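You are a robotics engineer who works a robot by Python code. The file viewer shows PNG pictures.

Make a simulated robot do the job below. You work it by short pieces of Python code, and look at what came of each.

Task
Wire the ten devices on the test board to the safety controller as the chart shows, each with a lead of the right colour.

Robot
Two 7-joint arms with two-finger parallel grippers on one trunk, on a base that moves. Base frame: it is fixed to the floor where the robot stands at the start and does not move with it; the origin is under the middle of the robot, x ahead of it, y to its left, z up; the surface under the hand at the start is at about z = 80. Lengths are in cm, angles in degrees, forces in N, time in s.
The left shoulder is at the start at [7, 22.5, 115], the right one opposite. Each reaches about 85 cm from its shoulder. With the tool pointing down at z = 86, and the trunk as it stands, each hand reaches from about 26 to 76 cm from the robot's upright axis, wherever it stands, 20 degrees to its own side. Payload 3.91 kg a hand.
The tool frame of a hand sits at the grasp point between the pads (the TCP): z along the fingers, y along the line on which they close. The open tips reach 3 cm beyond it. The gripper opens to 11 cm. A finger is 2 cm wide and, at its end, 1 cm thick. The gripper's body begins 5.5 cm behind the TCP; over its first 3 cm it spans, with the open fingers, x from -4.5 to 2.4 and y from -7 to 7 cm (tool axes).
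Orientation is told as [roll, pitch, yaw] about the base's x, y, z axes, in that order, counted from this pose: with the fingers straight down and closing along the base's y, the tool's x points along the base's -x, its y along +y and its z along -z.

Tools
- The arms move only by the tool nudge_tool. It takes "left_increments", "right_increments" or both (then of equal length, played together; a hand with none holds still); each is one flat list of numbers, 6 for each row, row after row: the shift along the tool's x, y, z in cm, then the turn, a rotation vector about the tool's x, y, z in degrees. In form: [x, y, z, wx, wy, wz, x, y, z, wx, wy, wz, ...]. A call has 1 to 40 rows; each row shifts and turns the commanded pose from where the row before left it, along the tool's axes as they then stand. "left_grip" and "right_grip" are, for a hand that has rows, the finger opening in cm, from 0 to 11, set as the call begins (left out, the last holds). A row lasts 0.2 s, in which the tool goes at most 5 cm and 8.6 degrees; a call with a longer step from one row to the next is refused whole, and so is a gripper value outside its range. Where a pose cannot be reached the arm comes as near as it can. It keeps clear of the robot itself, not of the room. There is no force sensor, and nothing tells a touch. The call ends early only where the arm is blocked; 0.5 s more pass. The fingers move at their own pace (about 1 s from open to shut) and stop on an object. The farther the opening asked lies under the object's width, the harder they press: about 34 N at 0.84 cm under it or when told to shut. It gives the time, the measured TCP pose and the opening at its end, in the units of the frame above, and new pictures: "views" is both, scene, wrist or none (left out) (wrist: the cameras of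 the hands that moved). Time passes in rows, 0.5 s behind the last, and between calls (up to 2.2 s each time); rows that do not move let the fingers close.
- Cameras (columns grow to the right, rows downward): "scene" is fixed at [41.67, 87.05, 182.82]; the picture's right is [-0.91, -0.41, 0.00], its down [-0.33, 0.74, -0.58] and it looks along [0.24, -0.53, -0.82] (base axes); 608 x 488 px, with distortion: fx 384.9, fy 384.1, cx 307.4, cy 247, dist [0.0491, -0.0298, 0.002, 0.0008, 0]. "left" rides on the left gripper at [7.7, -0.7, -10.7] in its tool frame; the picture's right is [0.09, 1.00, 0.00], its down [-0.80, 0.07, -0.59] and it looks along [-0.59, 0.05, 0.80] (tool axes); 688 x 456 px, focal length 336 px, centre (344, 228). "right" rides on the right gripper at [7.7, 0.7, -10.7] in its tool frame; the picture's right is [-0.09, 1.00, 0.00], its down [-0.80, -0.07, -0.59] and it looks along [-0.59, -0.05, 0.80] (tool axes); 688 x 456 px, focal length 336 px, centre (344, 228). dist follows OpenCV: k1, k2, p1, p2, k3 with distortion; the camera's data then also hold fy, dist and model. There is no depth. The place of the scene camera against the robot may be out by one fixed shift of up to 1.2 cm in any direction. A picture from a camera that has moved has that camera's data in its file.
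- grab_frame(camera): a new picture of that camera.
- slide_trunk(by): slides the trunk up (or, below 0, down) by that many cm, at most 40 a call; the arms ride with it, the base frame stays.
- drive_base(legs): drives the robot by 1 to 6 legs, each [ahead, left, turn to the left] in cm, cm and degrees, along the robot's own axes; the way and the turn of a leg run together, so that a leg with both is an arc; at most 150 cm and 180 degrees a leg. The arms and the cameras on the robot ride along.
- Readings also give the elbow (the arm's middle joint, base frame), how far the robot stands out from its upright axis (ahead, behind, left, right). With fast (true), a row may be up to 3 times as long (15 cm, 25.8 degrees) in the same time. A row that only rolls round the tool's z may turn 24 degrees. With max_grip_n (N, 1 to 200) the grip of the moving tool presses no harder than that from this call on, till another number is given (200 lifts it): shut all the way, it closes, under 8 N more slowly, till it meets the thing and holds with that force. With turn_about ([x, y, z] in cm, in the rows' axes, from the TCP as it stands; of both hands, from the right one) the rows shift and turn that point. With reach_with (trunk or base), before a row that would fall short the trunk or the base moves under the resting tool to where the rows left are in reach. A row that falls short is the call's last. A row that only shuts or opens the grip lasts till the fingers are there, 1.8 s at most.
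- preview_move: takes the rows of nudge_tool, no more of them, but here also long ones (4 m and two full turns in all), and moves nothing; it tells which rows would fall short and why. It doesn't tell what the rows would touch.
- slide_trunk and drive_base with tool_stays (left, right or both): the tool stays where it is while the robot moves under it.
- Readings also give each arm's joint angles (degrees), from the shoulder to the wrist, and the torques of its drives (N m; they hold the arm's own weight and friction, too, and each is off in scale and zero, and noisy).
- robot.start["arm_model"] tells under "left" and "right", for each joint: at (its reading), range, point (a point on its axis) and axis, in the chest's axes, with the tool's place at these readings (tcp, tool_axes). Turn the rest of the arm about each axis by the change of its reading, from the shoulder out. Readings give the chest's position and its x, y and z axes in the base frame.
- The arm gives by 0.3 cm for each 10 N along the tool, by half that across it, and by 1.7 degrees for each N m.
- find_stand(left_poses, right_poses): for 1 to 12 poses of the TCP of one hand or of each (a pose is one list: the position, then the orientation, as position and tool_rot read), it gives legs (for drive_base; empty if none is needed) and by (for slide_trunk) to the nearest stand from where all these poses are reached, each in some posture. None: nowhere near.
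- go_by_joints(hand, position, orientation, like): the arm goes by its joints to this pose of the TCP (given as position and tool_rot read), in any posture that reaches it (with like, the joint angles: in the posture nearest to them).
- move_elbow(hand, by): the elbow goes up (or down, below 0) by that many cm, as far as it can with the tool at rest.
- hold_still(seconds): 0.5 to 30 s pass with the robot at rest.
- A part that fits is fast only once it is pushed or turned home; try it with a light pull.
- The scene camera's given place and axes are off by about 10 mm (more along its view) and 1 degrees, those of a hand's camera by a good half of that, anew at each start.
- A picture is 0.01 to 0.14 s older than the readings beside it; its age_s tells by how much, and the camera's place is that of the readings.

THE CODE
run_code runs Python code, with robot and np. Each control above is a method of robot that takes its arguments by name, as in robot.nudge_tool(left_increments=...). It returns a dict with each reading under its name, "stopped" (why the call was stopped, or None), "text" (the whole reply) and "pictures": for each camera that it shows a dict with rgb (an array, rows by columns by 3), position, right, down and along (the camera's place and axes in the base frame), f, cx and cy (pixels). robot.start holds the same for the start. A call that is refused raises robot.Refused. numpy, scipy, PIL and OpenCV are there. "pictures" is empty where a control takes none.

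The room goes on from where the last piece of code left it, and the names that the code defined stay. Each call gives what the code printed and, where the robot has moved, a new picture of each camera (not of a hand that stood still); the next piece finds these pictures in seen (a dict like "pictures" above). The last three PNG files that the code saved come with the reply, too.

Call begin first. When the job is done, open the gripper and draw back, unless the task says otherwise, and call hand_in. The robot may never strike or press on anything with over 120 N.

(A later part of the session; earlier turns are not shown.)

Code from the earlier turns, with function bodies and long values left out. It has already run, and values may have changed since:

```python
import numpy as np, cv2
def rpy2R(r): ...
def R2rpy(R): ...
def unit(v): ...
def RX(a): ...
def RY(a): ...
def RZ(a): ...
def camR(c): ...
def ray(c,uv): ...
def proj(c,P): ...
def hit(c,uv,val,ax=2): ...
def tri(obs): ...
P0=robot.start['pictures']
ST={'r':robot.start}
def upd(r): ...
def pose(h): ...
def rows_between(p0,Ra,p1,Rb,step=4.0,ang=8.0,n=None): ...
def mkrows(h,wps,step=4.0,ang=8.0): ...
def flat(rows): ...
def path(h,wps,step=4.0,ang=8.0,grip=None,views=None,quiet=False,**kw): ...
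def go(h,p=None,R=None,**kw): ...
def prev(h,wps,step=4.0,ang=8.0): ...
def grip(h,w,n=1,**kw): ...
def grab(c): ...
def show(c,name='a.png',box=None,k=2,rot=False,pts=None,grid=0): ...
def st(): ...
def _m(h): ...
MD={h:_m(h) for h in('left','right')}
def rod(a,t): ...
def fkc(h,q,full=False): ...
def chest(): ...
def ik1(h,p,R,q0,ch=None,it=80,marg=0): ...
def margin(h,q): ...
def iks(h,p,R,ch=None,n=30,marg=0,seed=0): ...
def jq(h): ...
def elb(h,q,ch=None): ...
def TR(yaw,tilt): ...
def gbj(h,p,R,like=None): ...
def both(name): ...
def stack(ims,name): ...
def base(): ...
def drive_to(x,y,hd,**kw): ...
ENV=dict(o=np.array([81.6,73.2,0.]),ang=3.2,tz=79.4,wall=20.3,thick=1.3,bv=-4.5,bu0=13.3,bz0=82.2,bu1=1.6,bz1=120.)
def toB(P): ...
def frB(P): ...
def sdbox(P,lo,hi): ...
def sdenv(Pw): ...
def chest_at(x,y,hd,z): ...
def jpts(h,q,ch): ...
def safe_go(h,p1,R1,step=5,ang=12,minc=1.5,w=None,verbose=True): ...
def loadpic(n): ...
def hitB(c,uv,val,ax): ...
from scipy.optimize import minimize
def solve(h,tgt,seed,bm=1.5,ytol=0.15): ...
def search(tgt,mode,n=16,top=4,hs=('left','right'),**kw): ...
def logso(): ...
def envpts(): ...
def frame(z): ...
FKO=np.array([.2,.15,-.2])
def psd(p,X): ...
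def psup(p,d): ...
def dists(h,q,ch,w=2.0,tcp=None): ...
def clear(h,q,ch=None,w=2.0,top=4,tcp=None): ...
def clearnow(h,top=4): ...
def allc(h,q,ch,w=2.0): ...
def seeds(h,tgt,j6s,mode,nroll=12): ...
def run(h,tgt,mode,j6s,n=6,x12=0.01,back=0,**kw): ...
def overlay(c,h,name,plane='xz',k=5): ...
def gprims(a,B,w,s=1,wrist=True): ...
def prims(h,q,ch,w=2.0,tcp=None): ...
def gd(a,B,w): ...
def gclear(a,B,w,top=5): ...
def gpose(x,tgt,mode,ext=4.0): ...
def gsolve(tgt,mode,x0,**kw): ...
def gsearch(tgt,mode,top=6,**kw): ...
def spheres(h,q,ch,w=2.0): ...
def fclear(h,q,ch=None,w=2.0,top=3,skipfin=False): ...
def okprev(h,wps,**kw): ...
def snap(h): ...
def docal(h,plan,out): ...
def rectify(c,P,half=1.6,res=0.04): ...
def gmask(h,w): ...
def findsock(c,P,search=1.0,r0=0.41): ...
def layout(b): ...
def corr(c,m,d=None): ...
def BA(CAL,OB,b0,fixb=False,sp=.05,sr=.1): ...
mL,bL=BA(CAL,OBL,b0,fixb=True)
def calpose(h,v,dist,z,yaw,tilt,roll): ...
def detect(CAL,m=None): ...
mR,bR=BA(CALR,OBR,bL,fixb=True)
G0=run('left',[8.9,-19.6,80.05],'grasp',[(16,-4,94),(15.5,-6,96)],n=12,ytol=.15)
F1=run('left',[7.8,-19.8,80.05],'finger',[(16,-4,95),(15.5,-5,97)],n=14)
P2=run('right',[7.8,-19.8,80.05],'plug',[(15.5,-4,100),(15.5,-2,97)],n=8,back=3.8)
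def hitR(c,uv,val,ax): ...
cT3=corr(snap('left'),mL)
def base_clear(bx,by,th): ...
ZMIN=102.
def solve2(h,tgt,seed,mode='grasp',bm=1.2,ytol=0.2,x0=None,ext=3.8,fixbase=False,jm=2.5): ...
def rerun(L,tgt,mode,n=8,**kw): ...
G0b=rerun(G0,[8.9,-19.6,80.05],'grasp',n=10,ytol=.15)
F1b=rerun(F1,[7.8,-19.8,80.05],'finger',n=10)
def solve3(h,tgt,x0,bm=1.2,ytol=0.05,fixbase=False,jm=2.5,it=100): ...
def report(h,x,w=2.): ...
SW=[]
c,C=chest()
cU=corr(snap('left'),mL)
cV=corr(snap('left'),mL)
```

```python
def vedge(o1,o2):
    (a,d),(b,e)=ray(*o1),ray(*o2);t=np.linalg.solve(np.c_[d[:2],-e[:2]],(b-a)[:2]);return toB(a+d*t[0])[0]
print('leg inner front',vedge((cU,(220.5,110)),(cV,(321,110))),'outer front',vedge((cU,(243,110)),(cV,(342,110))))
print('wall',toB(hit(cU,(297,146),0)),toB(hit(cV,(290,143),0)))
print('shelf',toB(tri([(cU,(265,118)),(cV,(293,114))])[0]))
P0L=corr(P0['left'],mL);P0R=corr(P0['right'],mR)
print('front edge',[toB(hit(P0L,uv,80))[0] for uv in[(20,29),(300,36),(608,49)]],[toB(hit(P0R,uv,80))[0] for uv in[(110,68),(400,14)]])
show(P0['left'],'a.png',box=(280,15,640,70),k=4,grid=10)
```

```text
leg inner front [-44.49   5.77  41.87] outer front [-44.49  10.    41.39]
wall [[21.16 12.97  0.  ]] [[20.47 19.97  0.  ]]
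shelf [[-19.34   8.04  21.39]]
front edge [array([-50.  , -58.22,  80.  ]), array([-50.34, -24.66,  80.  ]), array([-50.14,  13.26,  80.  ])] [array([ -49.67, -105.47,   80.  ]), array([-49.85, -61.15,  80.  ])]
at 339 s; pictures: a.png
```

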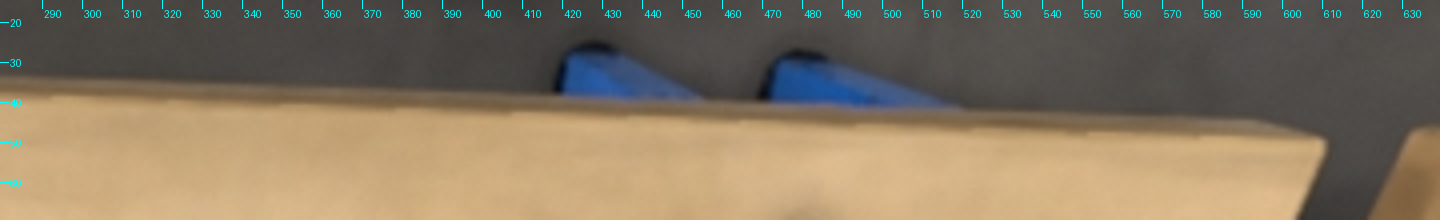

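```python
def base_clear(bx,by,th):
    col=np.array([[-5.8,7.8,0],[-5.8,-7.8,0],[-16.4,8,0],[-16.4,-8,0]])@RZ(th).T+[bx,by,0]
    c1=-50.3-toB(col)[:,0]
    b=toB([bx,by,0])
    return np.r_[c1,sdbox(b,[-44.8,5.4,-1],[20,10.5,1])-26.5,sdbox(b,[-44.8,22,-1],[20,27,1])-26.5,(-19.5-b[0,0])-26.5]
ENV['wall']=21.15
TG=np.array([7.8,-19.5,80.05]);SW2=[]
for h,x0 in [SW[0],SW[5],SW[7]]:
    x,v,e=solve3(h,TG,x0.copy(),bm=1.1,jm=3); report(h,x,x[12]); SW2.append(x)
c,C=chest()
wp=[(c+C@[42,-55,-16],C@TR(-30,50)),(c+C@[22,-78,-4],C@TR(-55,65))]
ok,t=okprev('right',wp); print(t)
if ok: path('right',wp)
path('left',[(c+C@[40,45,-30],C@TR(0,30))])
drive_to(-60,45,3)
```

```text
left [ 34.47  49.01 -11.29 104.06 -59.81 144.    18.63  80.83  25.45  53.3  -91.3    0.24  10.17] z [-0.14 -0.77 -0.62] x [-0.18 -0.6   0.78] j6 [16.28 -4.8  94.94] ax [ 0.15  0.61 -0.78] [(0.2, 'j5', 'brace'), (0.2, 'body', 'wall'), (0.2, 'j6', 'wall'), (0.2, 'fl', 'brace'), (0.3, 'fore', 'board'), (0.6, 'fin2', 'wall'), (0.9, 'l5', 'brace')]
left [  33.5    49.08  -17.29  111.44   56.26   48.72  -47.02   70.58  -80.47   13.01 -160.25    0.22   11.  ] z [-0.08 -0.67 -0.74] x [-0.16 -0.73  0.67] j6 [15.25 -6.9  97.44] ax [-0.87  0.41 -0.27] [(0.2, 'j6', 'brace'), (0.2, 'j6', 'wall'), (0.2, 'j5', 'wall'), (0.2, 'fin2', 'wall'), (0.3, 'fore', 'board'), (0.7, 'body', 'wall'), (0.9, 'fl', 'brace')]
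left [  33.14   49.12  -19.52  111.82   53.64   51.64  -44.91   71.75  -79.87   13.5  -160.25    0.22   11.  ] z [-0.08 -0.67 -0.74] x [-0.16 -0.73  0.67] j6 [15.25 -6.89 97.44] ax [-0.87  0.41 -0.27] [(0.2, 'j6', 'brace'), (0.2, 'j6', 'wall'), (0.2, 'fin2', 'wall'), (0.3, 'fore', 'board'), (0.3, 'j5', 'wall'), (0.7, 'body', 'wall'), (0.9, 'fl', 'brace')]
every row is in reach
right at [-13.15 -31.39 122.68] [0.0, -64.8, -51.6] err [0.1  0.38 0.2 ] 0.2 w 11.01
left at [-2.45 91.93 96.46] [0.3, -29.6, 3.2] err [ 0.04 -0.14 -0.  ] 0.3 w 11.0
base [-60.14  44.59   3.3 ]
at 348 s; pictures: scene, right, left
```

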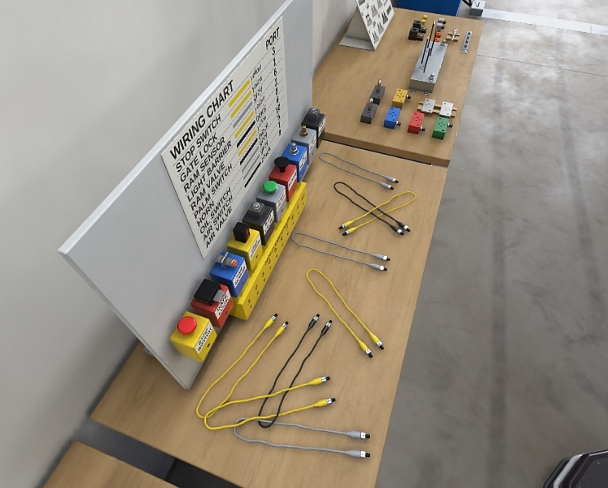

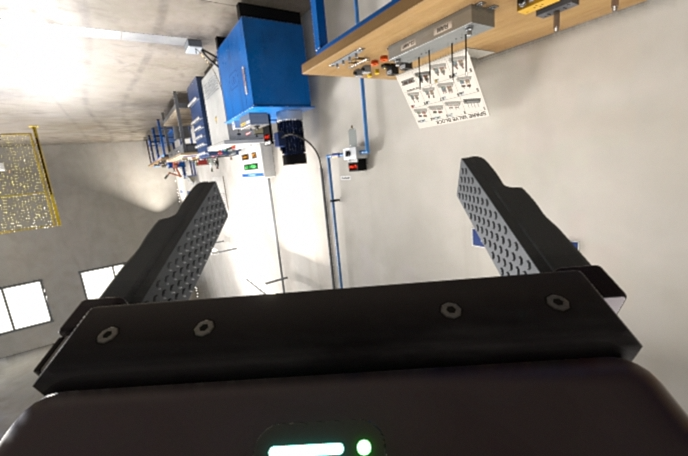

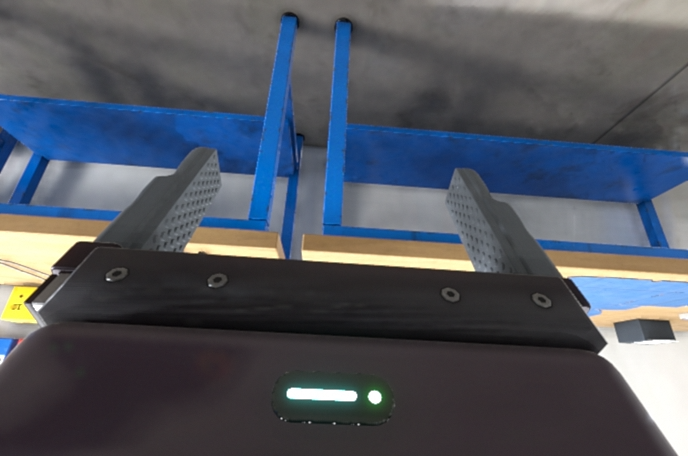

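```python
XF=SW2[1].copy();H=27.
def tipof(h,q,ch):
    P,A,a,B=jpts(h,q,ch);a=a+ch[1]@FKO;return a,B
def optq(h,q0,ch,tip,w,cap=3.0,wq=0.002,jm=3):
    m=MD[h];cache={}
    def ev(x):
        k=x.tobytes()
        if k not in cache:
            d,a,B=allc(h,x[:7]*2,ch,w);cache[k]=(d-x[7],toB(a+3*B[:,2])[0]-tip)
        return cache[k]
    r=minimize(lambda x:-x[7]+wq*((x[:7]*2-q0)**2).sum(),np.r_[q0/2,0],method='SLSQP',bounds=[((a+jm)/2,(b-jm)/2) for a,b in m['rng']]+[(-5,cap)],constraints=[dict(type='ineq',fun=lambda x:ev(x)[0]),dict(type='eq',fun=lambda x:ev(x)[1])],options=dict(maxiter=60,eps=1e-4))
    return r.x[:7]*2
chH=chest_at(*XF[:3],XF[3]+H)
a,B=tipof('left',XF[4:11],chH);tipF=toB(a+3*B[:,2])[0];print(tipF)
QS=[XF[4:11]]
for tip in [(12.5,-17),(12,-13),(11.5,-8),(11,-3),(10,2),(7,6),(2,8),(-5,9),(-12,10)]:
    z=tipF[2]+min(4,len(QS)*.7)
    q=optq('left',QS[-1],chH,np.r_[tip,z],2.0,cap=2.5 if len(QS)<5 else 5);QS.append(q)
for q,q2 in zip(QS,QS[1:]+QS[-1:]):
    a,B=tipof('left',q,chH);print(np.round(q),toB(a+3*B[:,2])[0],B[:,2],clear('left',q,chH,top=3),'mid',clear('left',(q+q2)/2,chH,top=1))
```

```text
[ 12.97 -21.38 107.93]
[  56.   49.  -47.   71.  -80.   13. -160.] [ 12.97 -21.38 107.93] [-0.08 -0.67 -0.74] [(0.2, 'j6', 'wall'), (0.2, 'j5', 'wall'), (0.3, 'fore', 'board')] mid [(1.4, 'j6', 'wall')]
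[  49.   58.  -42.   81.  -77.   13. -155.] [ 12.5  -17.   108.63] [ 0.01 -0.65 -0.76] [(2.4, 'body', 'wall'), (2.4, 'fore', 'board'), (2.6, 'j6', 'wall')] mid [(2.3, 'body', 'brace')]
[  53.   62.  -46.   80.  -81.   16. -159.] [ 12.   -13.   109.33] [-0.02 -0.61 -0.79] [(2.4, 'body', 'brace'), (2.4, 'body', 'wall'), (2.4, 'j6', 'wall')] mid [(2.3, 'body', 'brace')]
[  52.   69.  -46.   80.  -81.   21. -159.] [ 11.5   -8.   110.03] [-0.02 -0.62 -0.79] [(2.5, 'body', 'brace'), (3.0, 'fin', 'brace'), (3.1, 'body', 'wall')] mid [(2.9, 'fin', 'brace')]
[  52.   75.  -47.   82.  -81.   23. -159.] [ 11.    -3.   110.73] [ 0.01 -0.58 -0.81] [(3.1, 'fin', 'brace'), (4.1, 'body', 'wall'), (4.2, 'body', 'board')] mid [(4.4, 'body', 'board')]
[  51.   82.  -47.   83.  -81.   25. -159.] [ 10.     2.   111.43] [ 0.04 -0.54 -0.84] [(5.5, 'body', 'board'), (5.6, 'body', 'wall'), (6.1, 'j6', 'wall')] mid [(6.1, 'fin', 'board')]
[  49.   90.  -49.   87.  -81.   28. -159.] [  7.     6.   111.93] [ 0.02 -0.5  -0.87] [(6.3, 'fin', 'board'), (7.3, 'fin2', 'board'), (7.7, 'cam', 'board')] mid [(6.3, 'fin', 'board')]
[  47.   97.  -51.   94.  -81.   33. -159.] [  2.     8.   111.93] [-0.07 -0.48 -0.88] [(7.1, 'fin', 'board'), (7.1, 'cam', 'board'), (7.3, 'fin', 'board')] mid [(7.2, 'cam', 'board')]
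[  44.  105.  -55.  102.  -81.   40. -159.] [ -5.     9.   111.93] [-0.2  -0.47 -0.86] [(7.4, 'cam', 'board'), (8.6, 'fin', 'board'), (9.5, 'fin2', 'board')] mid [(7.9, 'cam', 'board')]
[  40.  112.  -58.  109.  -81.   45. -159.] [-12.    10.   111.93] [-0.33 -0.47 -0.82] [(8.6, 'cam', 'board'), (11.2, 'camb', 'board'), (12.0, 'body', 'board')] mid [(8.6, 'cam', 'board')]
at 348 s; pictures: none, as the robot has not moved
```

```python
def goq(h,q,quiet=False):
    ch=chest();a,B=tipof(h,q,ch);t0=ST['r']['time_s']
    r=upd(robot.go_by_joints(hand=h,position=[float(x) for x in a],orientation=[float(x) for x in R2rpy(B)],like=[float(x) for x in q]))
    if not quiet: print('dq',np.round(jq(h)-q,1),'dp',pose(h)[0]-a,'dt',round(r['time_s']-t0,1),'chest',chest()[0]-ch[0])
    return r
grip('left',2)
for q in QS[::-1]: goq('left',q)
print('nudges')
def tq(h): return np.array(ST['r'][h+'_joint torques'])
for i in range(3):
    q0=jq('left');p0=pose('left')[0];grip('left',[11,6,0][i]);print(np.round(jq('left')-q0,1),pose('left')[0]-p0,tq('left'),chest()[0])
for i in range(4):
    q0=jq('left');p0,R=pose('left');upd(robot.nudge_tool(left_increments=list(R.T@[.2,0,0])+[0,0,0]));print(np.round(jq('left')-q0,1),pose('left')[0]-p0,tq('left'),chest()[0])
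for i in range(4):
    q0=jq('left');p0,R=pose('left');upd(robot.slide_trunk(by=-.5));print(np.round(jq('left')-q0,1),pose('left')[0]-p0,tq('left'),chest()[0])
```

```text
dq [-15.1   5.5   7.3   1.8  11.5   5.3   3.5] dp [ 0.03  0.05 -0.16] dt 5.6 chest [-0.02  0.01 -0.03]
dq [-20.    7.2  10.9   2.8  13.6   6.4   4.7] dp [ 0.08  0.06 -0.07] dt 0.9 chest [ 0.07 -0.15 -0.01]
dq [-4.4  0.8  3.9  0.7  1.   0.7  0.6] dp [-0.06  0.02 -0.08] dt 1.4 chest [-0.16  0.04 -0.34]
dq [-6.   0.4  5.5  0.4  0.6  0.5  0. ] dp [0.07 0.04 0.01] dt 1.0 chest [0.15 0.1  0.14]
dq [-5.3 -0.7  5.6 -0.3 -0.4 -1.3 -0.5] dp [ 0.02  0.01 -0.06] dt 0.9 chest [ 0.11 -0.06  0.53]
dq [-3.6 -0.8  5.  -0.1 -1.3 -1.6 -0.3] dp [-0.06  0.02  0.  ] dt 1.0 chest [ 0.01 -0.02  0.  ]
dq [-0.4 -0.1  0.9  0.3 -0.4 -0.7  0.3] dp [-0.09 -0.03  0.06] dt 0.9 chest [-0.16 -0.16 -0.1 ]
dq [ 0.2  1.  -1.3  1.5  1.5  0.6  0.9] dp [-0.01 -0.11 -0.23] dt 0.9 chest [ 0.01 -0.04  0.  ]
dq [ 1.5  1.5 -2.6  2.   1.9  1.1  1.7] dp [ 0.09 -0.03  0.02] dt 1.0 chest [ 0.07  0.16 -0.41]
dq [  5.1   3.3 -11.1   2.7   6.5   5.6   3.7] dp [-0.04 -0.05 -0.04] dt 1.1 chest [0.03 0.04 0.17]
nudges
[ 0.3 -0.2 -0.2 -0.7 -0.4  0.5 -0.7] [ 0.   -0.02  0.07] [15.88  4.97  9.7   3.02  0.51  0.49 -0.02] [-59.56  44.6  126.34]
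[-0.3  0.2  0.1  0.7  0.3 -0.4  0.2] [-0.05 -0.03 -0.03] [15.69  4.12  9.69  3.43  0.53  0.45 -0.04] [-59.56  44.6  126.34]
[-0.2  0.1  0.  -0.2  0.2  0.4 -0.3] [ 0.05  0.03 -0.2 ] [15.89  4.12  9.44  3.25  0.49  0.51 -0.02] [-59.56  44.6  126.34]
[ 1.7  0.1 -2.5 -0.2  1.   1.1  0.6] [0.22 0.05 0.21] [15.36  4.63  9.98  3.07  0.5   0.43 -0.02] [-59.54  44.43 126.34]
[ 1.9  0.1 -2.6 -0.4  1.   1.3  0.5] [ 0.31 -0.02  0.02] [15.34  4.6  10.11  3.02  0.55  0.56  0.01] [-59.49  44.6  126.25]
[ 1.5  0.  -2.5 -0.4  1.1  1.   0.5] [ 0.12 -0.06 -0.02] [15.36  4.2  10.12  2.62  0.56  0.44 -0.01] [-59.5   44.61 126.27]
[ 0.3 -0.3 -0.1 -0.5 -0.3  0.1 -0.2] [0.17 0.13 0.1 ] [15.56  3.67  9.88  2.85  0.5   0.58 -0.01] [-59.5   44.61 126.27]
[ 1.1  0.4 -2.   0.2  1.2  0.9  0.6] [-0.04  0.02 -0.5 ] [16.46  3.09  9.4   2.22  0.44  0.61 -0.06] [-59.62  44.53 125.83]
[ 0.1  0.  -0.2  0.2  0.1  0.1  0.2] [ 0.14 -0.04 -0.69] [15.29  3.45  9.8   2.59  0.57  0.53 -0.03] [-59.64  44.55 125.33]
[-0.4 -0.1  0.4 -0.1 -0.1 -0.3 -0.3] [-0.25  0.07 -0.48] [15.47  3.92  9.98  2.37  0.57  0.52 -0.01] [-59.57  44.55 125.  ]
[ 0.2  0.1 -0.3  0.   0.1  0.2  0.1] [ 0.17 -0.09 -0.45] [15.38  4.02  9.37  2.38  0.59  0.44 -0.08] [-59.49  44.65 124.41]
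at 375 s; pictures: scene, right, left
```

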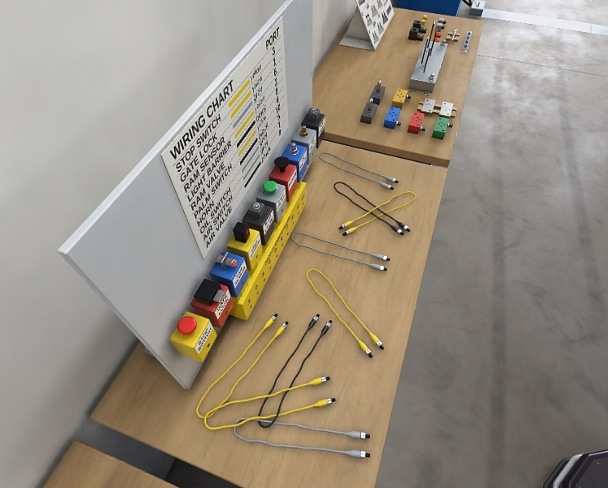

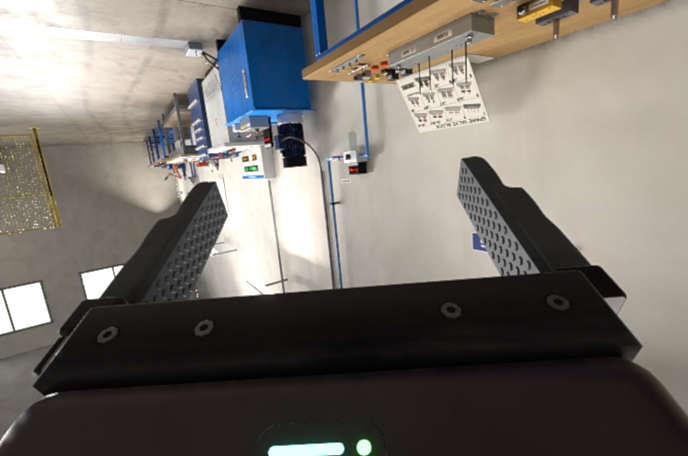

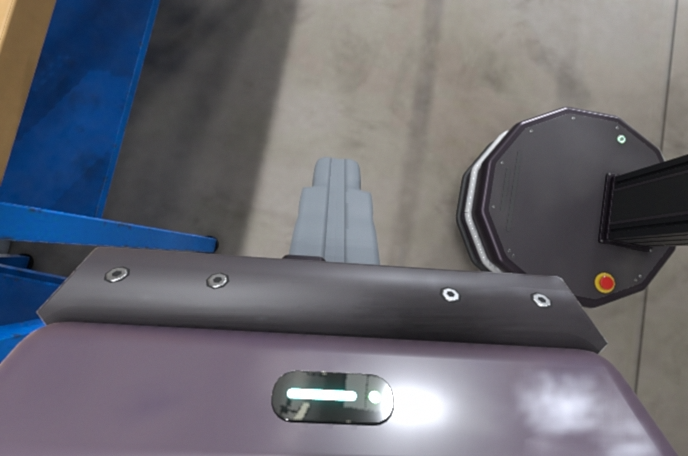

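```python
print(jq('left'))
def solve4(h,tgt,x0,q3,bm=1.1,ytol=0.05,fixbase=False,jm=4,it=100,fixz=False):
    old=MD[h]['rng'].copy();MD[h]['rng'][2]=[q3-jm-.01,q3+jm+.01];x0=x0.copy();x0[6]=q3
    try: return solve3(h,tgt,x0,bm,ytol,fixbase,jm,it)
    finally: MD[h]['rng'][:]=old
for q3 in(-47,-58,-68,-78,-90):
    x,v,e=solve4('left',TG,XF,q3); report('left',x,x[12])
for i in range(8):
    p0,R=pose('left');s_=(-1)**i;upd(robot.nudge_tool(left_increments=list(R.T@[.3*s_,0,0])+[0,0,0]));print(jq('left'),chest()[0][2])
```

```text
[  67.6   52.4  -68.    71.9  -69.8   23.5 -155.3]
left [  33.42   49.09  -17.81  111.67   55.75   49.5   -47.01   70.85  -80.     13.33 -160.25    0.22   11.  ] z [-0.08 -0.67 -0.74] x [-0.16 -0.73  0.67] j6 [15.25 -6.9  97.44] ax [-0.87  0.41 -0.27] [(0.2, 'j6', 'brace'), (0.2, 'j6', 'wall'), (0.2, 'fin2', 'wall'), (0.3, 'j5', 'wall'), (0.3, 'fore', 'board'), (0.7, 'body', 'wall'), (0.9, 'fl', 'brace')]
left [  34.01   49.04  -14.17  113.15   61.25   45.99  -57.99   68.36  -75.23   16.85 -158.34    0.17   10.99] z [-0.08 -0.67 -0.74] x [-0.13 -0.73  0.67] j6 [15.3  -6.79 97.32] ax [-0.87  0.41 -0.27] [(0.2, 'j6', 'brace'), (0.2, 'j6', 'wall'), (0.2, 'fin2', 'wall'), (0.2, 'fore', 'board'), (0.5, 'j5', 'wall'), (0.7, 'body', 'wall'), (0.9, 'fl', 'brace')]
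left [  33.95   49.05  -14.53  111.77   68.03   48.87  -67.99   71.29  -71.79   20.36 -146.87    0.08   11.  ] z [-0.07 -0.63 -0.77] x [-0.01 -0.77  0.64] j6 [15.34 -7.01 97.47] ax [-0.83  0.47 -0.31] [(0.1, 'j6', 'brace'), (0.1, 'fin2', 'wall'), (0.1, 'j6', 'wall'), (0.2, 'fore', 'board'), (0.4, 'fore', 'brace'), (0.8, 'body', 'wall'), (0.8, 'j5', 'wall')]
left [  30.08   48.57  -15.5   107.23   77.42   48.14  -77.99   59.6   -69.27   38.15 -151.51   -0.31   11.  ] z [-0.09 -0.76 -0.65] x [-0.01 -0.65  0.76] j6 [15.79 -4.3  94.88] ax [-0.87  0.37 -0.32] [(-0.3, 'j6', 'brace'), (-0.3, 'j6', 'wall'), (-0.2, 'fore', 'board'), (-0.2, 'fl', 'brace'), (-0.1, 'fin2', 'wall'), (0.2, 'j5', 'brace'), (0.5, 'body', 'wall')]
left [  32.68   49.16  -17.48  113.14   77.07   54.99  -89.99   71.98  -54.08   36.15 -142.21   -0.34   11.  ] z [-0.09 -0.71 -0.7 ] x [-0.02 -0.7   0.71] j6 [15.73 -5.49 96.07] ax [-0.77  0.49 -0.4 ] [(-0.3, 'j6', 'brace'), (-0.3, 'j6', 'wall'), (-0.3, 'j5', 'brace'), (-0.0, 'fin2', 'wall'), (0.4, 'fore', 'board'), (0.4, 'fl', 'brace'), (0.4, 'fore', 'brace')]
[  68.    51.7  -68.3   70.7  -70.1   23.7 -155.7] 124.41
[  67.5   52.5  -68.    72.   -69.8   23.5 -155.3] 124.41
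[  68.    51.8  -68.3   70.8  -70.1   23.7 -155.7] 124.41
[  67.6   52.3  -68.    71.7  -69.8   23.5 -155.4] 124.41
[  68.1   51.7  -68.3   70.7  -70.1   23.7 -155.8] 124.41
[  67.6   52.4  -68.    71.9  -69.8   23.5 -155.3] 124.41
[  68.1   51.7  -68.3   70.7  -70.1   23.7 -155.7] 124.41
[  67.7   52.4  -68.1   71.7  -69.9   23.6 -155.4] 124.41
at 379 s; pictures: scene
```

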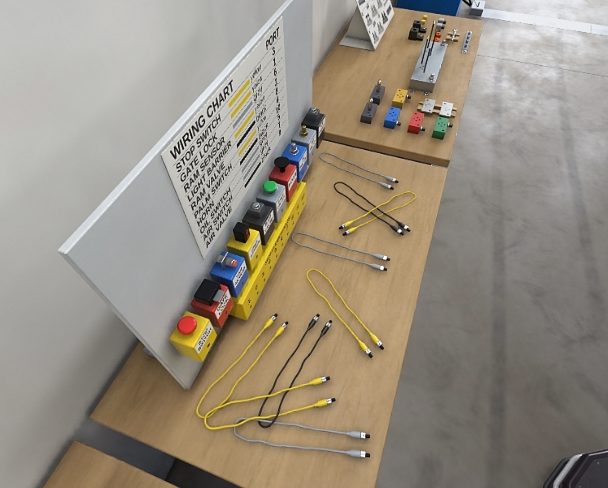

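```python
SW3=[]
for h,x0 in [('left',XF),('left',SW2[0]),('left',SW[4][1]),('left',SW2[2])]:
    x0=x0.copy();x0[4:11]=np.clip(x0[4:11],MD[h]['rng'][:,0]+14.5,MD[h]['rng'][:,1]-14.5)
    x,v,e=solve3(h,TG,x0,bm=1.1,jm=14.5,it=200); report(h,x,x[12]); print(v,e,base_clear(*x[:3])); SW3.append(x)
```

```text
left [  32.89   49.05  -19.74  113.58   55.39   55.77  -57.78   68.65  -67.57   30.17 -157.5    -0.28   11.  ] z [-0.09 -0.77 -0.63] x [-0.06 -0.62  0.78] j6 [15.8  -4.11 94.68] ax [-0.89  0.34 -0.29] [(-0.3, 'j6', 'brace'), (-0.3, 'j6', 'wall'), (-0.3, 'fl', 'brace'), (-0.1, 'fin2', 'wall'), (0.4, 'body', 'wall'), (0.7, 'j5', 'wall'), (1.1, 'fin', 'wall')]
-0.007710753955133209 0.0008318499879639695 [ 1.31  7.37 11.   17.22  1.19 17.65  3.3 ]
left [ 32.73  49.16 -21.95 104.64 -51.5  132.5    6.01  84.82  27.18  53.69 -94.05   0.2    9.87] z [-0.16 -0.78 -0.61] x [-0.18 -0.58  0.79] j6 [16.45 -4.6  94.62] ax [ 0.11  0.6  -0.79] [(0.2, 'j5', 'brace'), (0.2, 'j6', 'wall'), (0.2, 'body', 'wall'), (0.2, 'fl', 'brace'), (0.2, 'fore', 'board'), (0.8, 'fin2', 'wall'), (1.0, 'l5', 'brace')]
-9.510559839664978e-09 2.7991961660640483e-08 [ 1.1   7.71 10.62 17.4   1.1  17.55  3.45]
left [ 30.03  49.17 -25.19 112.92  57.45  60.58 -58.94  66.52 -68.92  30.77  19.87  -0.15  11.  ] z [-0.09 -0.74 -0.67] x [ 0.12  0.66 -0.75] j6 [15.66 -5.05 95.72] ax [-0.89  0.36 -0.28] [(-0.1, 'j6', 'brace'), (-0.1, 'j6', 'wall'), (0.0, 'fin2', 'wall'), (0.1, 'fore', 'board'), (0.2, 'fl', 'brace'), (0.3, 'cam', 'brace'), (0.4, 'body', 'wall')]
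-4.167443914959712e-08 7.21483434262818e-08 [ 3.25 10.65 12.49 20.08  1.52 17.76  6.15]
left [  32.69   49.16  -22.21  114.03   57.14   58.61  -58.64   74.01  -69.5    21.99 -157.5     0.1    11.  ] z [-0.08 -0.67 -0.74] x [-0.16 -0.72  0.67] j6 [15.33 -6.87 97.39] ax [-0.85  0.44 -0.3 ] [(0.1, 'j6', 'wall'), (0.1, 'j6', 'brace'), (0.2, 'fore', 'board'), (0.2, 'fin2', 'wall'), (0.5, 'fore', 'brace'), (0.6, 'body', 'wall'), (0.8, 'j5', 'wall')]
-9.547913348839643e-09 7.114030063177847e-09 [ 1.1   7.78 10.59 17.44  1.1  17.55  3.5 ]
at 379 s; pictures: none, as the robot has not moved
```

```python
XF=SW3[3].copy();H=27.
chH=chest_at(*XF[:3],XF[3]+H)
a,B=tipof('left',XF[4:11],chH);tipF=toB(a+3*B[:,2])[0]
QS=[XF[4:11]]
for tip in [(12.5,-17),(12,-13),(11.5,-8),(11,-3),(10,2),(7,6),(2,8),(-5,9),(-12,10)]:
    z=tipF[2]+min(4,len(QS)*.7)
    QS.append(optq('left',QS[-1],chH,np.r_[tip,z],2.0,cap=2.5 if len(QS)<5 else 5,jm=14.5))
grip('left',2)
for q in QS+QS[::-1][1:]+QS[1:]:
    a,B=tipof('left',q,chest());go('left',a,B,step=2.5,ang=5,quiet=True)
    print(np.round(jq('left')),np.round(jq('left')-q),clear('left',jq('left'),chH,top=2))
```

```text
[  62.   60.  -67.   75.  -66.   25. -155.] [ 5.  2. -8.  1.  4.  3.  2.] [(0.1, 'j6', 'wall'), (0.2, 'fore', 'board')]
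[  58.   69.  -64.   83.  -62.   24. -150.] [ 6.  1. -8.  1.  4.  2.  2.] [(2.0, 'body', 'wall'), (2.0, 'fore', 'board')]
[  60.   73.  -64.   84.  -67.   24. -155.] [ 5.  1. -7.  1.  3.  2.  1.] [(2.4, 'body', 'wall'), (2.4, 'j6', 'wall')]
[  58.   79.  -64.   83.  -68.   29. -156.] [ 5.  1. -6.  0.  2.  1.  0.] [(2.6, 'body', 'brace'), (2.9, 'j6', 'wall')]
[  57.   84.  -64.   84.  -69.   30. -155.] [ 5. -0. -5.  0.  0. -0.  1.] [(3.1, 'fin', 'brace'), (4.0, 'body', 'wall')]
[  56.   91.  -64.   85.  -69.   32. -156.] [ 4.  0. -4.  0.  0.  0.  0.] [(5.5, 'body', 'board'), (5.6, 'body', 'wall')]
[  54.   98.  -65.   89.  -70.   34. -156.] [ 4.  0. -4.  0.  0. -1. -0.] [(6.3, 'fin', 'board'), (7.2, 'fin2', 'board')]
[  51.  104.  -66.   94.  -71.   39. -156.] [ 3.  0. -2. -0. -2. -0. -0.] [(7.2, 'fin', 'board'), (7.6, 'fin', 'board')]
[  41.  112.  -65.  101.  -68.   46. -155.] [-4.  1.  3.  0.  2.  1.  1.] [(8.5, 'cam', 'board'), (8.6, 'fin', 'board')]
[  40.  118.  -72.  107.  -66.   48. -155.] [-1.  0. -1.  0.  3. -1.  1.] [(10.0, 'cam', 'board'), (12.4, 'camb', 'board')]
[  41.  112.  -65.  102.  -67.   46. -155.] [-4.  1.  2.  1.  2.  1.  1.] [(8.4, 'cam', 'board'), (8.5, 'fin', 'board')]
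[  40.  106.  -58.   94.  -66.   41. -154.] [-8.  1.  6.  1.  3.  2.  2.] [(7.0, 'fin', 'board'), (7.4, 'fin', 'board')]
[  40.  100.  -53.   90.  -66.   37. -154.] [-11.   2.   8.   1.   4.   2.   2.] [(6.3, 'fin', 'board'), (7.3, 'fin2', 'board')]
[  40.   91.  -48.   86.  -69.   32. -156.] [-12.   0.  11.   0.   1.   0.   0.] [(5.4, 'body', 'board'), (5.6, 'body', 'wall')]
[  42.   83.  -46.   84.  -72.   28. -157.] [-10.  -1.  12.  -1.  -2.  -2.  -1.] [(3.1, 'fin', 'brace'), (4.1, 'body', 'wall')]
[  45.   76.  -46.   82.  -73.   25. -158.] [-9. -2. 12. -1. -3. -3. -2.] [(2.5, 'body', 'brace'), (3.0, 'fin', 'brace')]
[  48.   70.  -48.   82.  -73.   20. -158.] [-6. -2. 10. -1. -4. -3. -2.] [(2.3, 'body', 'wall'), (2.4, 'j6', 'wall')]
[  49.   67.  -50.   83.  -67.   20. -153.] [-3. -1.  5.  0. -2. -2. -1.] [(2.1, 'fore', 'board'), (2.2, 'body', 'wall')]
[  56.   58.  -57.   74.  -70.   21. -158.] [-1. -0.  1. -0. -1. -1. -1.] [(0.1, 'j6', 'wall'), (0.2, 'fore', 'board')]
[  50.   68.  -54.   83.  -66.   21. -153.] [-1. -0.  2.  0. -0. -1. -0.] [(2.1, 'body', 'wall'), (2.2, 'j6', 'wall')]
[  52.   71.  -54.   83.  -70.   22. -157.] [-2. -1.  3. -0. -1. -1. -1.] [(2.4, 'body', 'wall'), (2.4, 'j6', 'wall')]
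[  50.   78.  -53.   83.  -70.   28. -156.] [-4. -1.  5. -0. -1. -1. -1.] [(2.5, 'body', 'brace'), (3.0, 'fin', 'brace')]
[  48.   84.  -53.   84.  -71.   29. -157.] [-4. -1.  6. -0. -2. -1. -1.] [(3.2, 'fin', 'brace'), (4.1, 'body', 'wall')]
[  46.   92.  -54.   86.  -69.   32. -155.] [-6.  1.  6.  1.  1.  1.  1.] [(5.4, 'body', 'board'), (5.8, 'body', 'wall')]
[  44.   99.  -56.   89.  -68.   35. -155.] [-6.  1.  5.  1.  2.  1.  1.] [(6.3, 'fin', 'board'), (7.2, 'fin2', 'board')]
[  45.  106.  -62.   95.  -67.   40. -155.] [-3.  1.  1.  1.  2.  0.  1.] [(7.1, 'fin', 'board'), (7.4, 'fin', 'board')]
[  43.  112.  -67.  101.  -68.   45. -156.] [-1.  0.  0.  0.  1.  0.  0.] [(8.5, 'cam', 'board'), (8.7, 'fin', 'board')]
[  39.  118.  -70.  107.  -68.   50. -155.] [-2.  1.  1.  0.  2.  1.  1.] [(9.9, 'cam', 'board'), (12.3, 'camb', 'board')]
at 411 s; pictures: scene, left
```

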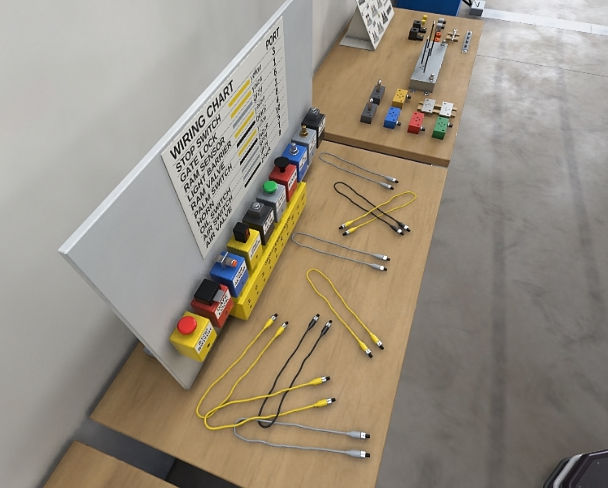

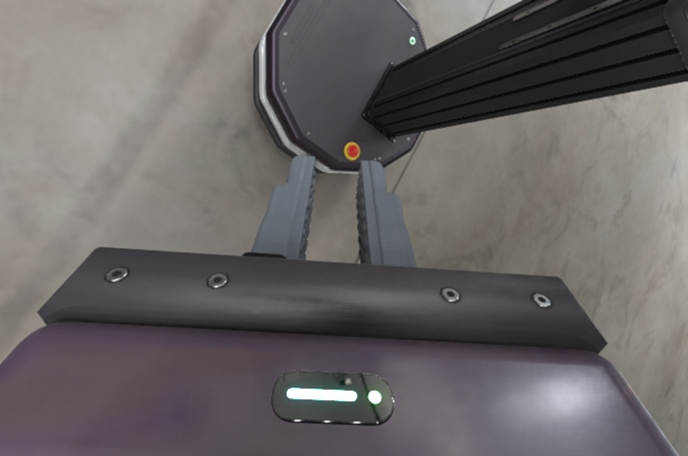

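```python
upd(robot.slide_trunk(by=float(XF[3]+H-chest()[0][2])))
drive_to(-60,45,XF[2])
drive_to(10,44,XF[2]); print(clearnow('left'))
drive_to(28,46.5,XF[2]); print(base_clear(*base()),clearnow('left'))
drive_to(31.5,48.2,XF[2]); print(base_clear(*base()),clearnow('left'))
```

```text
base [-59.43  45.39 -22.4 ]
base [  9.69  43.32 -22.5 ]
[(24.5, 'body', 'dev'), (25.8, 'cam', 'board'), (26.6, 'j5', 'board'), (26.7, 'fore', 'board')]
base [ 27.99  46.42 -22.7 ]
[ 5.86 12.66 15.31 22.28  4.68 20.75  8.34] [(9.4, 'cam', 'board'), (11.9, 'camb', 'board'), (12.3, 'body', 'board'), (12.5, 'fin', 'dev')]
base [ 31.76  48.54 -22.5 ]
[ 2.01  8.76 11.48 18.4   1.84 18.23  4.46] [(9.1, 'cam', 'board'), (11.5, 'camb', 'board'), (12.1, 'body', 'board'), (12.2, 'fin', 'dev')]
at 423 s; pictures: scene, right, left
```

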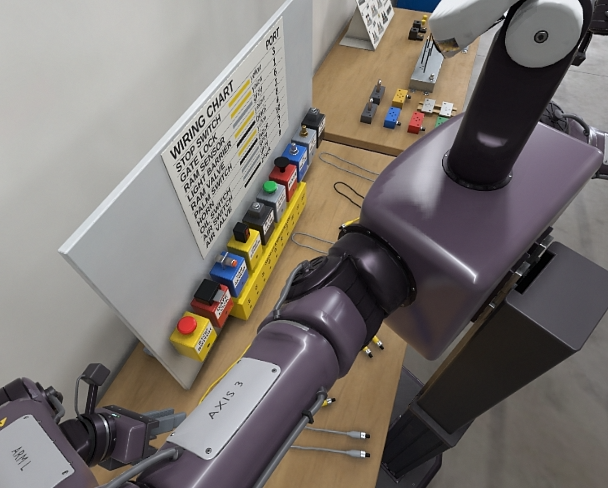

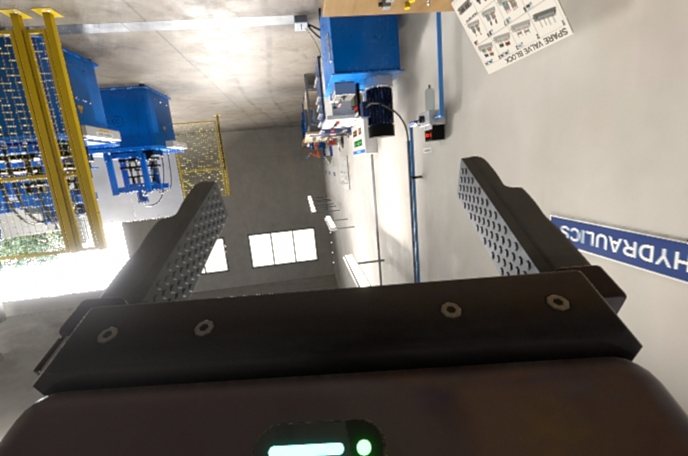

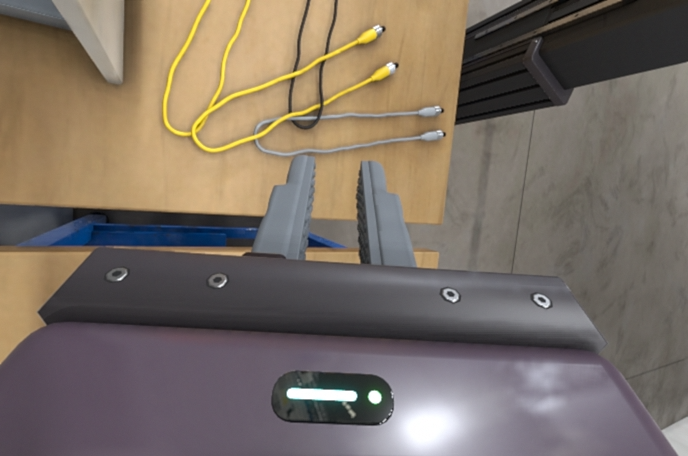

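```python
drive_to(32.6,49.0,XF[2]); print(base_clear(*base()),chest())
for q in QS[::-1][1:-1]:
    a,B=tipof('left',q,chH);go('left',a,B,step=2.5,ang=5,quiet=True)
    cl4=clearnow('left',2);print(toB(pose('left')[0])[0],np.round(jq('left')),tq('left'),cl4)
    if cl4[0][0]<1.5 or ST['r']['stopped']: break
cW=corr(snap('left'),mL)
def envdraw():
    E=ENV;a=np.array([E['bu0'],E['bv']-.95,E['bz0']]);b=np.array([E['bu1'],E['bv']-.95,E['bz1']])
    return frB(np.r_[np.linspace(a+[1,0,0],b+[1,0,0],12),np.linspace(a-[1,0,0],b-[1,0,0],12),[[15.8,-7.2,83],[15.8,-7.2,80],[1.3,-7.2,83],[19.6,-7,80],[19.6,-17,80],[19.6,-27,80],[1.3,-17,80],[1.3,-27,80],[6.98,-18.53,80.2],[9.59,-21.65,80.2],[4.97,-21.57,80.2]]])
show(cW,'a.png',box=(150,0,550,280),k=3.4,pts=proj(cW,envdraw()),grid=10)
```

```text
base [ 32.45  48.89 -22.7 ]
[ 1.27  8.07 10.72 17.7   1.4  17.84  3.75] (array([ 32.83,  48.95, 141.04]), array([[ 0.92,  0.39,  0.  ],
       [-0.39,  0.92, -0.  ],
       [-0.  , -0.  ,  1.  ]]))
[ -4.69  10.56 114.46] [  39.  114.  -65.  101.  -65.   47. -155.] [ 3.79 12.21  8.29 -1.63  0.09  0.56 -0.06] [(8.6, 'cam', 'board'), (8.8, 'fin', 'board')]
[  2.53   9.45 114.49] [  38.  106.  -58.   94.  -65.   42. -154.] [ 4.59 12.55  9.67 -2.1   0.08  0.35 -0.06] [(7.1, 'fin', 'board'), (7.4, 'fin', 'board')]
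[  6.94   7.64 114.43] [  37.  101.  -52.   89.  -64.   38. -154.] [ 6.58 13.32  9.46 -1.02  0.38  0.5   0.  ] [(6.3, 'fin', 'board'), (7.3, 'fin2', 'board')]
[  9.96   3.49 114.08] [  38.   92.  -47.   85.  -68.   33. -156.] [ 7.81 13.36  9.84  0.2   0.41  0.49  0.04] [(5.3, 'body', 'board'), (5.6, 'body', 'wall')]
[ 11.08  -1.25 113.13] [  40.   85.  -45.   84.  -70.   30. -158.] [ 8.83 11.76  9.72  1.03  0.43  0.56 -0.03] [(3.2, 'fin', 'brace'), (4.1, 'body', 'board')]
[ 11.68  -6.24 112.5 ] [  43.   77.  -45.   81.  -73.   26. -159.] [ 9.88 11.1  10.15  2.01  0.47  0.61  0.02] [(2.5, 'body', 'brace'), (3.0, 'fin', 'brace')]
[ 12.15 -11.18 111.74] [  48.   72.  -50.   82.  -71.   22. -158.] [11.25  9.18 10.37  2.52  0.55  0.53  0.02] [(2.4, 'body', 'brace'), (2.5, 'body', 'wall')]
[ 12.78 -15.02 110.76] [  48.   67.  -50.   81.  -68.   20. -155.] [12.73  8.14  9.99  2.27  0.54  0.57 -0.02] [(2.0, 'body', 'wall'), (2.0, 'j6', 'wall')]
at 433 s; pictures: scene, right, left, a.png
```

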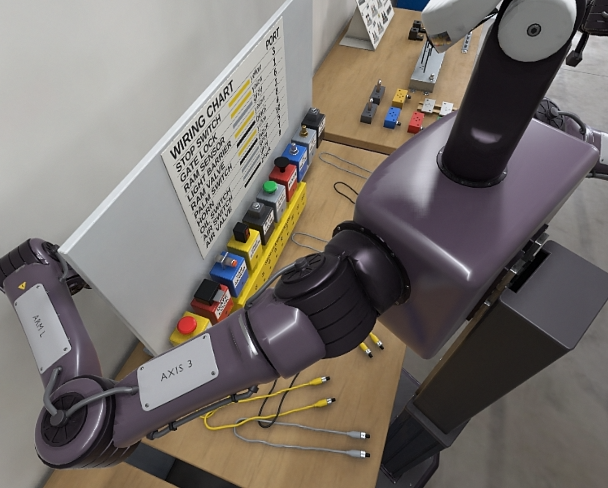

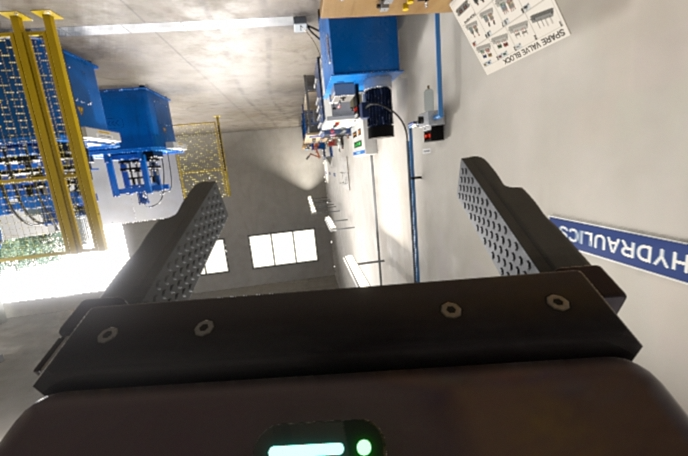

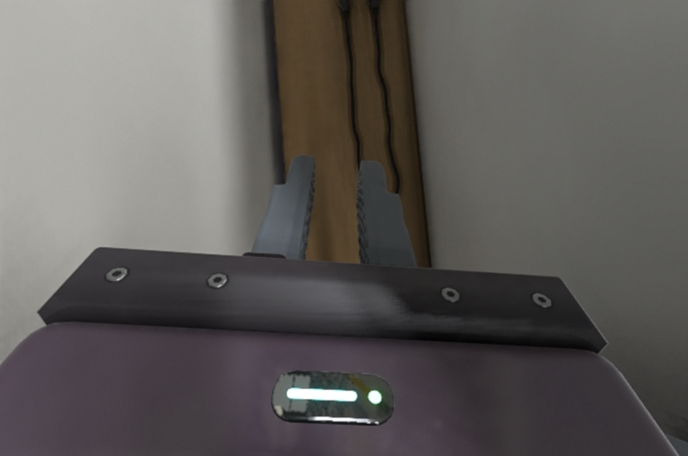

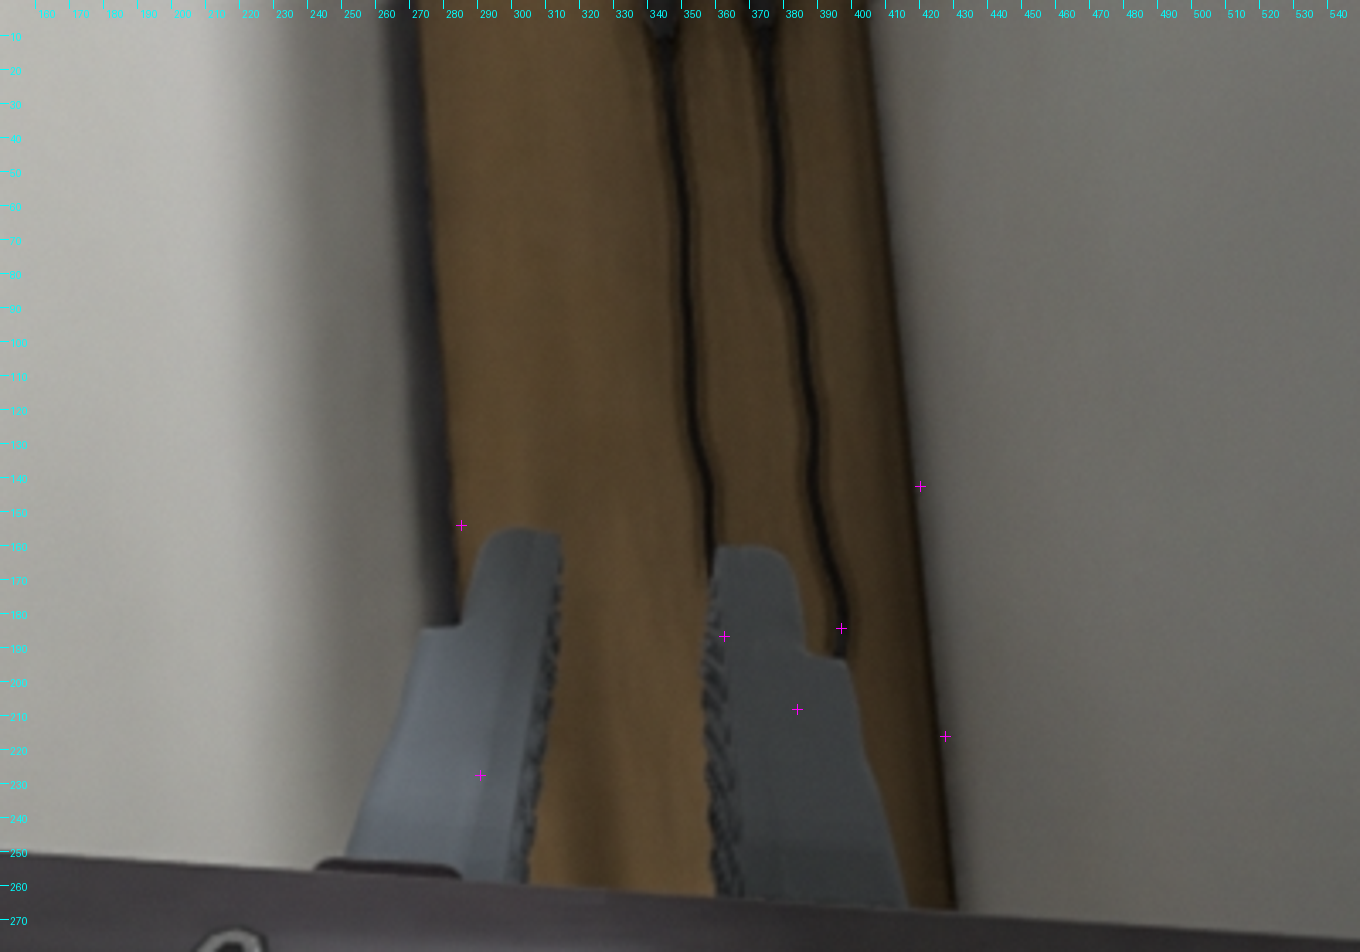

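```python
x0=XF.copy();x0[:3]=base()
XG,v,e=solve3('left',TG,x0,fixbase=True,jm=14.5,it=200); report('left',XG,XG[12]);print(v,e)
def rel(h,d,rv=(0,0,0),n=1,grip=None,**kw):
    R=pose(h)[1];a={h+'_increments':flat([list(R.T@np.array(d,float)/n)+list(R.T@np.array(rv,float)/n)]*n)}
    if grip is not None:a[h+'_grip']=grip
    return upd(robot.nudge_tool(**a,**kw))
UV=RZ(ENV['ang'])
chF=chest_at(*XG[:3],chest()[0][2]);aF,BF=tipof('left',XG[4:11],chF)
go('left',aF+UV@[-1.2,1.0,0],BF,step=1.5,ang=3)
def stat(h='left'):
    ch=chest_at(*base(),chest()[0][2]);a,B=tipof(h,jq(h),ch);P=jpts(h,jq(h),ch)[0]+ch[1]@FKO
    print('fk',toB(a)[0],'rd',toB(pose(h)[0])[0],'j6',toB(P[5])[0],'tq',tq(h),clear(h,jq(h),ch,w=ST['r'][h+'_width'],top=3)); return toB(P[5])[0],tq(h)
print('target',toB(aF)[0],jq('left'),XG[4:11]); stat()
for i in range(5):
    rel('left',UV@[.2,0,0]); stat()
```

```text
left [  32.46   48.89  -22.7   115.43   53.59   58.1   -55.72   71.46  -69.5    21.87 -157.5     0.07   11.  ] z [-0.08 -0.68 -0.73] x [-0.11 -0.72  0.68] j6 [15.41 -6.44 97.03] ax [-0.87  0.4  -0.27] [(0.1, 'j6', 'brace'), (0.1, 'j6', 'wall'), (0.1, 'fin2', 'wall'), (0.1, 'fore', 'board'), (0.6, 'body', 'wall'), (0.7, 'j5', 'wall'), (0.8, 'fl', 'brace')]
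-1.2572343707772937e-08 2.3361738897193117e-08
left at [ 94.11  56.14 109.06] [-1.4, 43.0, 81.5] err [-0.   -0.03  0.08] 0.2 w 2.0
target [ 13.42 -19.16 108.98] [  48.6   61.4  -51.4   76.7  -68.6   21.3 -156.5] [  53.59   58.1   -55.72   71.46  -69.5    21.87 -157.5 ]
fk [ 12.08 -18.02 109.08] rd [ 12.22 -18.19 109.06] j6 [ 14.16  -5.21 122.95] tq [12.95  8.1  10.12  3.15  0.58  0.53  0.04] [(0.7, 'fore', 'board'), (1.5, 'j6', 'wall'), (2.0, 'body', 'wall')]
fk [ 12.31 -18.07 109.1 ] rd [ 12.33 -18.18 108.98] j6 [ 14.35  -5.24 122.97] tq [14.07  7.82  9.91  2.45  0.41  0.6  -0.09] [(0.7, 'fore', 'board'), (1.4, 'j6', 'wall'), (1.8, 'body', 'wall')]
fk [ 12.53 -18.14 109.16] rd [ 12.58 -18.24 109.05] j6 [ 14.56  -5.31 123.02] tq [13.16  6.8   9.33  3.04  0.54  0.58 -0.04] [(0.7, 'fore', 'board'), (1.1, 'j6', 'wall'), (1.6, 'body', 'wall')]
fk [ 12.68 -18.01 109.09] rd [ 12.74 -18.08 108.97] j6 [ 14.74  -5.2  122.97] tq [14.42  6.82  9.35  2.78  0.42  0.56 -0.05] [(0.7, 'fore', 'board'), (1.0, 'j6', 'wall'), (1.4, 'body', 'wall')]
fk [ 12.8  -17.99 109.08] rd [ 12.94 -18.15 108.98] j6 [ 14.87  -5.17 122.96] tq [14.16  6.87  9.35  2.59  0.41  0.63 -0.06] [(0.8, 'fore', 'board'), (0.9, 'j6', 'wall'), (1.3, 'body', 'wall')]
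fk [ 13.06 -18.01 109.07] rd [ 13.24 -18.15 108.95] j6 [ 15.14  -5.21 122.96] tq [13.8   7.17  9.28  3.16  0.42  0.61 -0.05] [(0.6, 'j6', 'wall'), (0.8, 'fore', 'board'), (1.0, 'body', 'wall')]
at 437 s; pictures: scene, left
```

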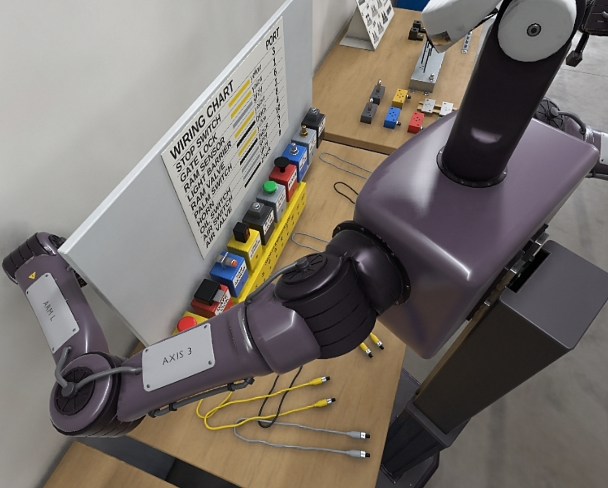

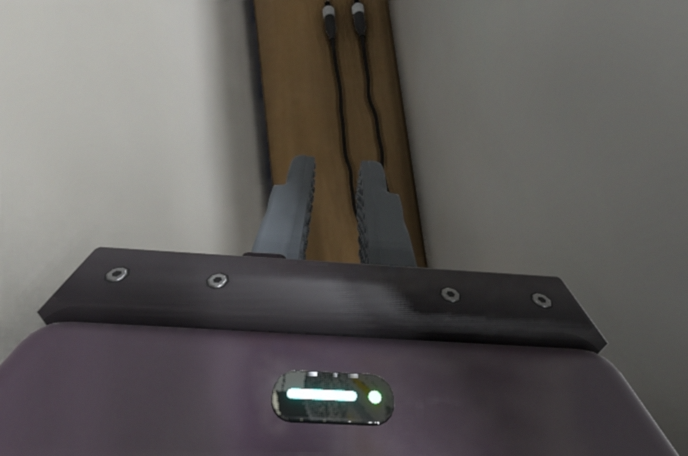

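```python
j0,t0=stat()
for i in range(10):
    rel('left',UV@[.15,0,0]); j,t_=stat()
    lag=(i+1)*.15-(j[0]-j0[0])
    if abs(t_[3]-2.8)>1.0 or lag>.25 or abs(t_[1]-7)>1.8: print('contact? lag',lag); break
```

```text
fk [ 13.06 -18.01 109.07] rd [ 13.24 -18.15 108.95] j6 [ 15.14  -5.21 122.96] tq [13.8   7.17  9.28  3.16  0.42  0.61 -0.05] [(0.6, 'j6', 'wall'), (0.8, 'fore', 'board'), (1.0, 'body', 'wall')]
fk [ 13.25 -18.04 109.18] rd [ 13.3  -18.18 109.01] j6 [ 15.34  -5.24 123.07] tq [13.65  7.38  9.84  3.22  0.49  0.48  0.02] [(0.4, 'j6', 'wall'), (0.7, 'fore', 'board'), (0.8, 'body', 'wall')]
fk [ 13.41 -18.03 109.25] rd [ 13.41 -18.16 109.08] j6 [ 15.49  -5.22 123.12] tq [14.08  6.59  9.47  2.63  0.38  0.63 -0.03] [(0.2, 'j6', 'wall'), (0.7, 'body', 'wall'), (0.8, 'fore', 'board')]
fk [ 13.54 -18.04 109.19] rd [ 13.61 -18.11 109.07] j6 [ 15.64  -5.24 123.08] tq [14.22  6.7   9.5   3.03  0.38  0.53 -0.03] [(0.1, 'j6', 'wall'), (0.5, 'body', 'wall'), (0.8, 'fore', 'board')]
fk [ 13.66 -18.01 109.25] rd [ 13.8  -18.08 109.11] j6 [ 15.78  -5.2  123.12] tq [14.23  6.8   9.35  2.62  0.35  0.61 -0.02] [(-0.0, 'j6', 'wall'), (0.4, 'body', 'wall'), (0.6, 'j5', 'wall')]
fk [ 13.81 -18.02 109.21] rd [ 13.87 -18.05 109.14] j6 [ 15.93  -5.24 123.11] tq [14.18  6.73  9.28  2.65  0.5   0.52 -0.02] [(-0.2, 'j6', 'wall'), (0.3, 'body', 'wall'), (0.5, 'j5', 'wall')]
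fk [ 14.   -18.1  109.22] rd [ 14.03 -18.23 109.15] j6 [ 16.11  -5.31 123.11] tq [14.69  6.35  9.18  2.75  0.34  0.52 -0.05] [(-0.4, 'j6', 'wall'), (0.1, 'body', 'wall'), (0.3, 'j5', 'wall')]
fk [ 14.14 -18.02 109.1 ] rd [ 14.05 -18.05 109.18] j6 [ 16.21  -5.23 123.  ] tq [15.45  6.95 10.25  1.98  0.8   0.37 -0.05] [(-0.5, 'j6', 'wall'), (-0.0, 'body', 'wall'), (0.2, 'j5', 'wall')]
fk [ 14.29 -17.99 109.25] rd [ 14.21 -18.12 109.02] j6 [ 16.25  -5.18 123.14] tq [15.59  7.68 11.73  1.22  1.08  0.37 -0.1 ] [(-0.5, 'j6', 'wall'), (-0.1, 'body', 'wall'), (0.2, 'j5', 'wall')]
contact? lag 0.09075153359917532
at 442 s; pictures: scene, left
```

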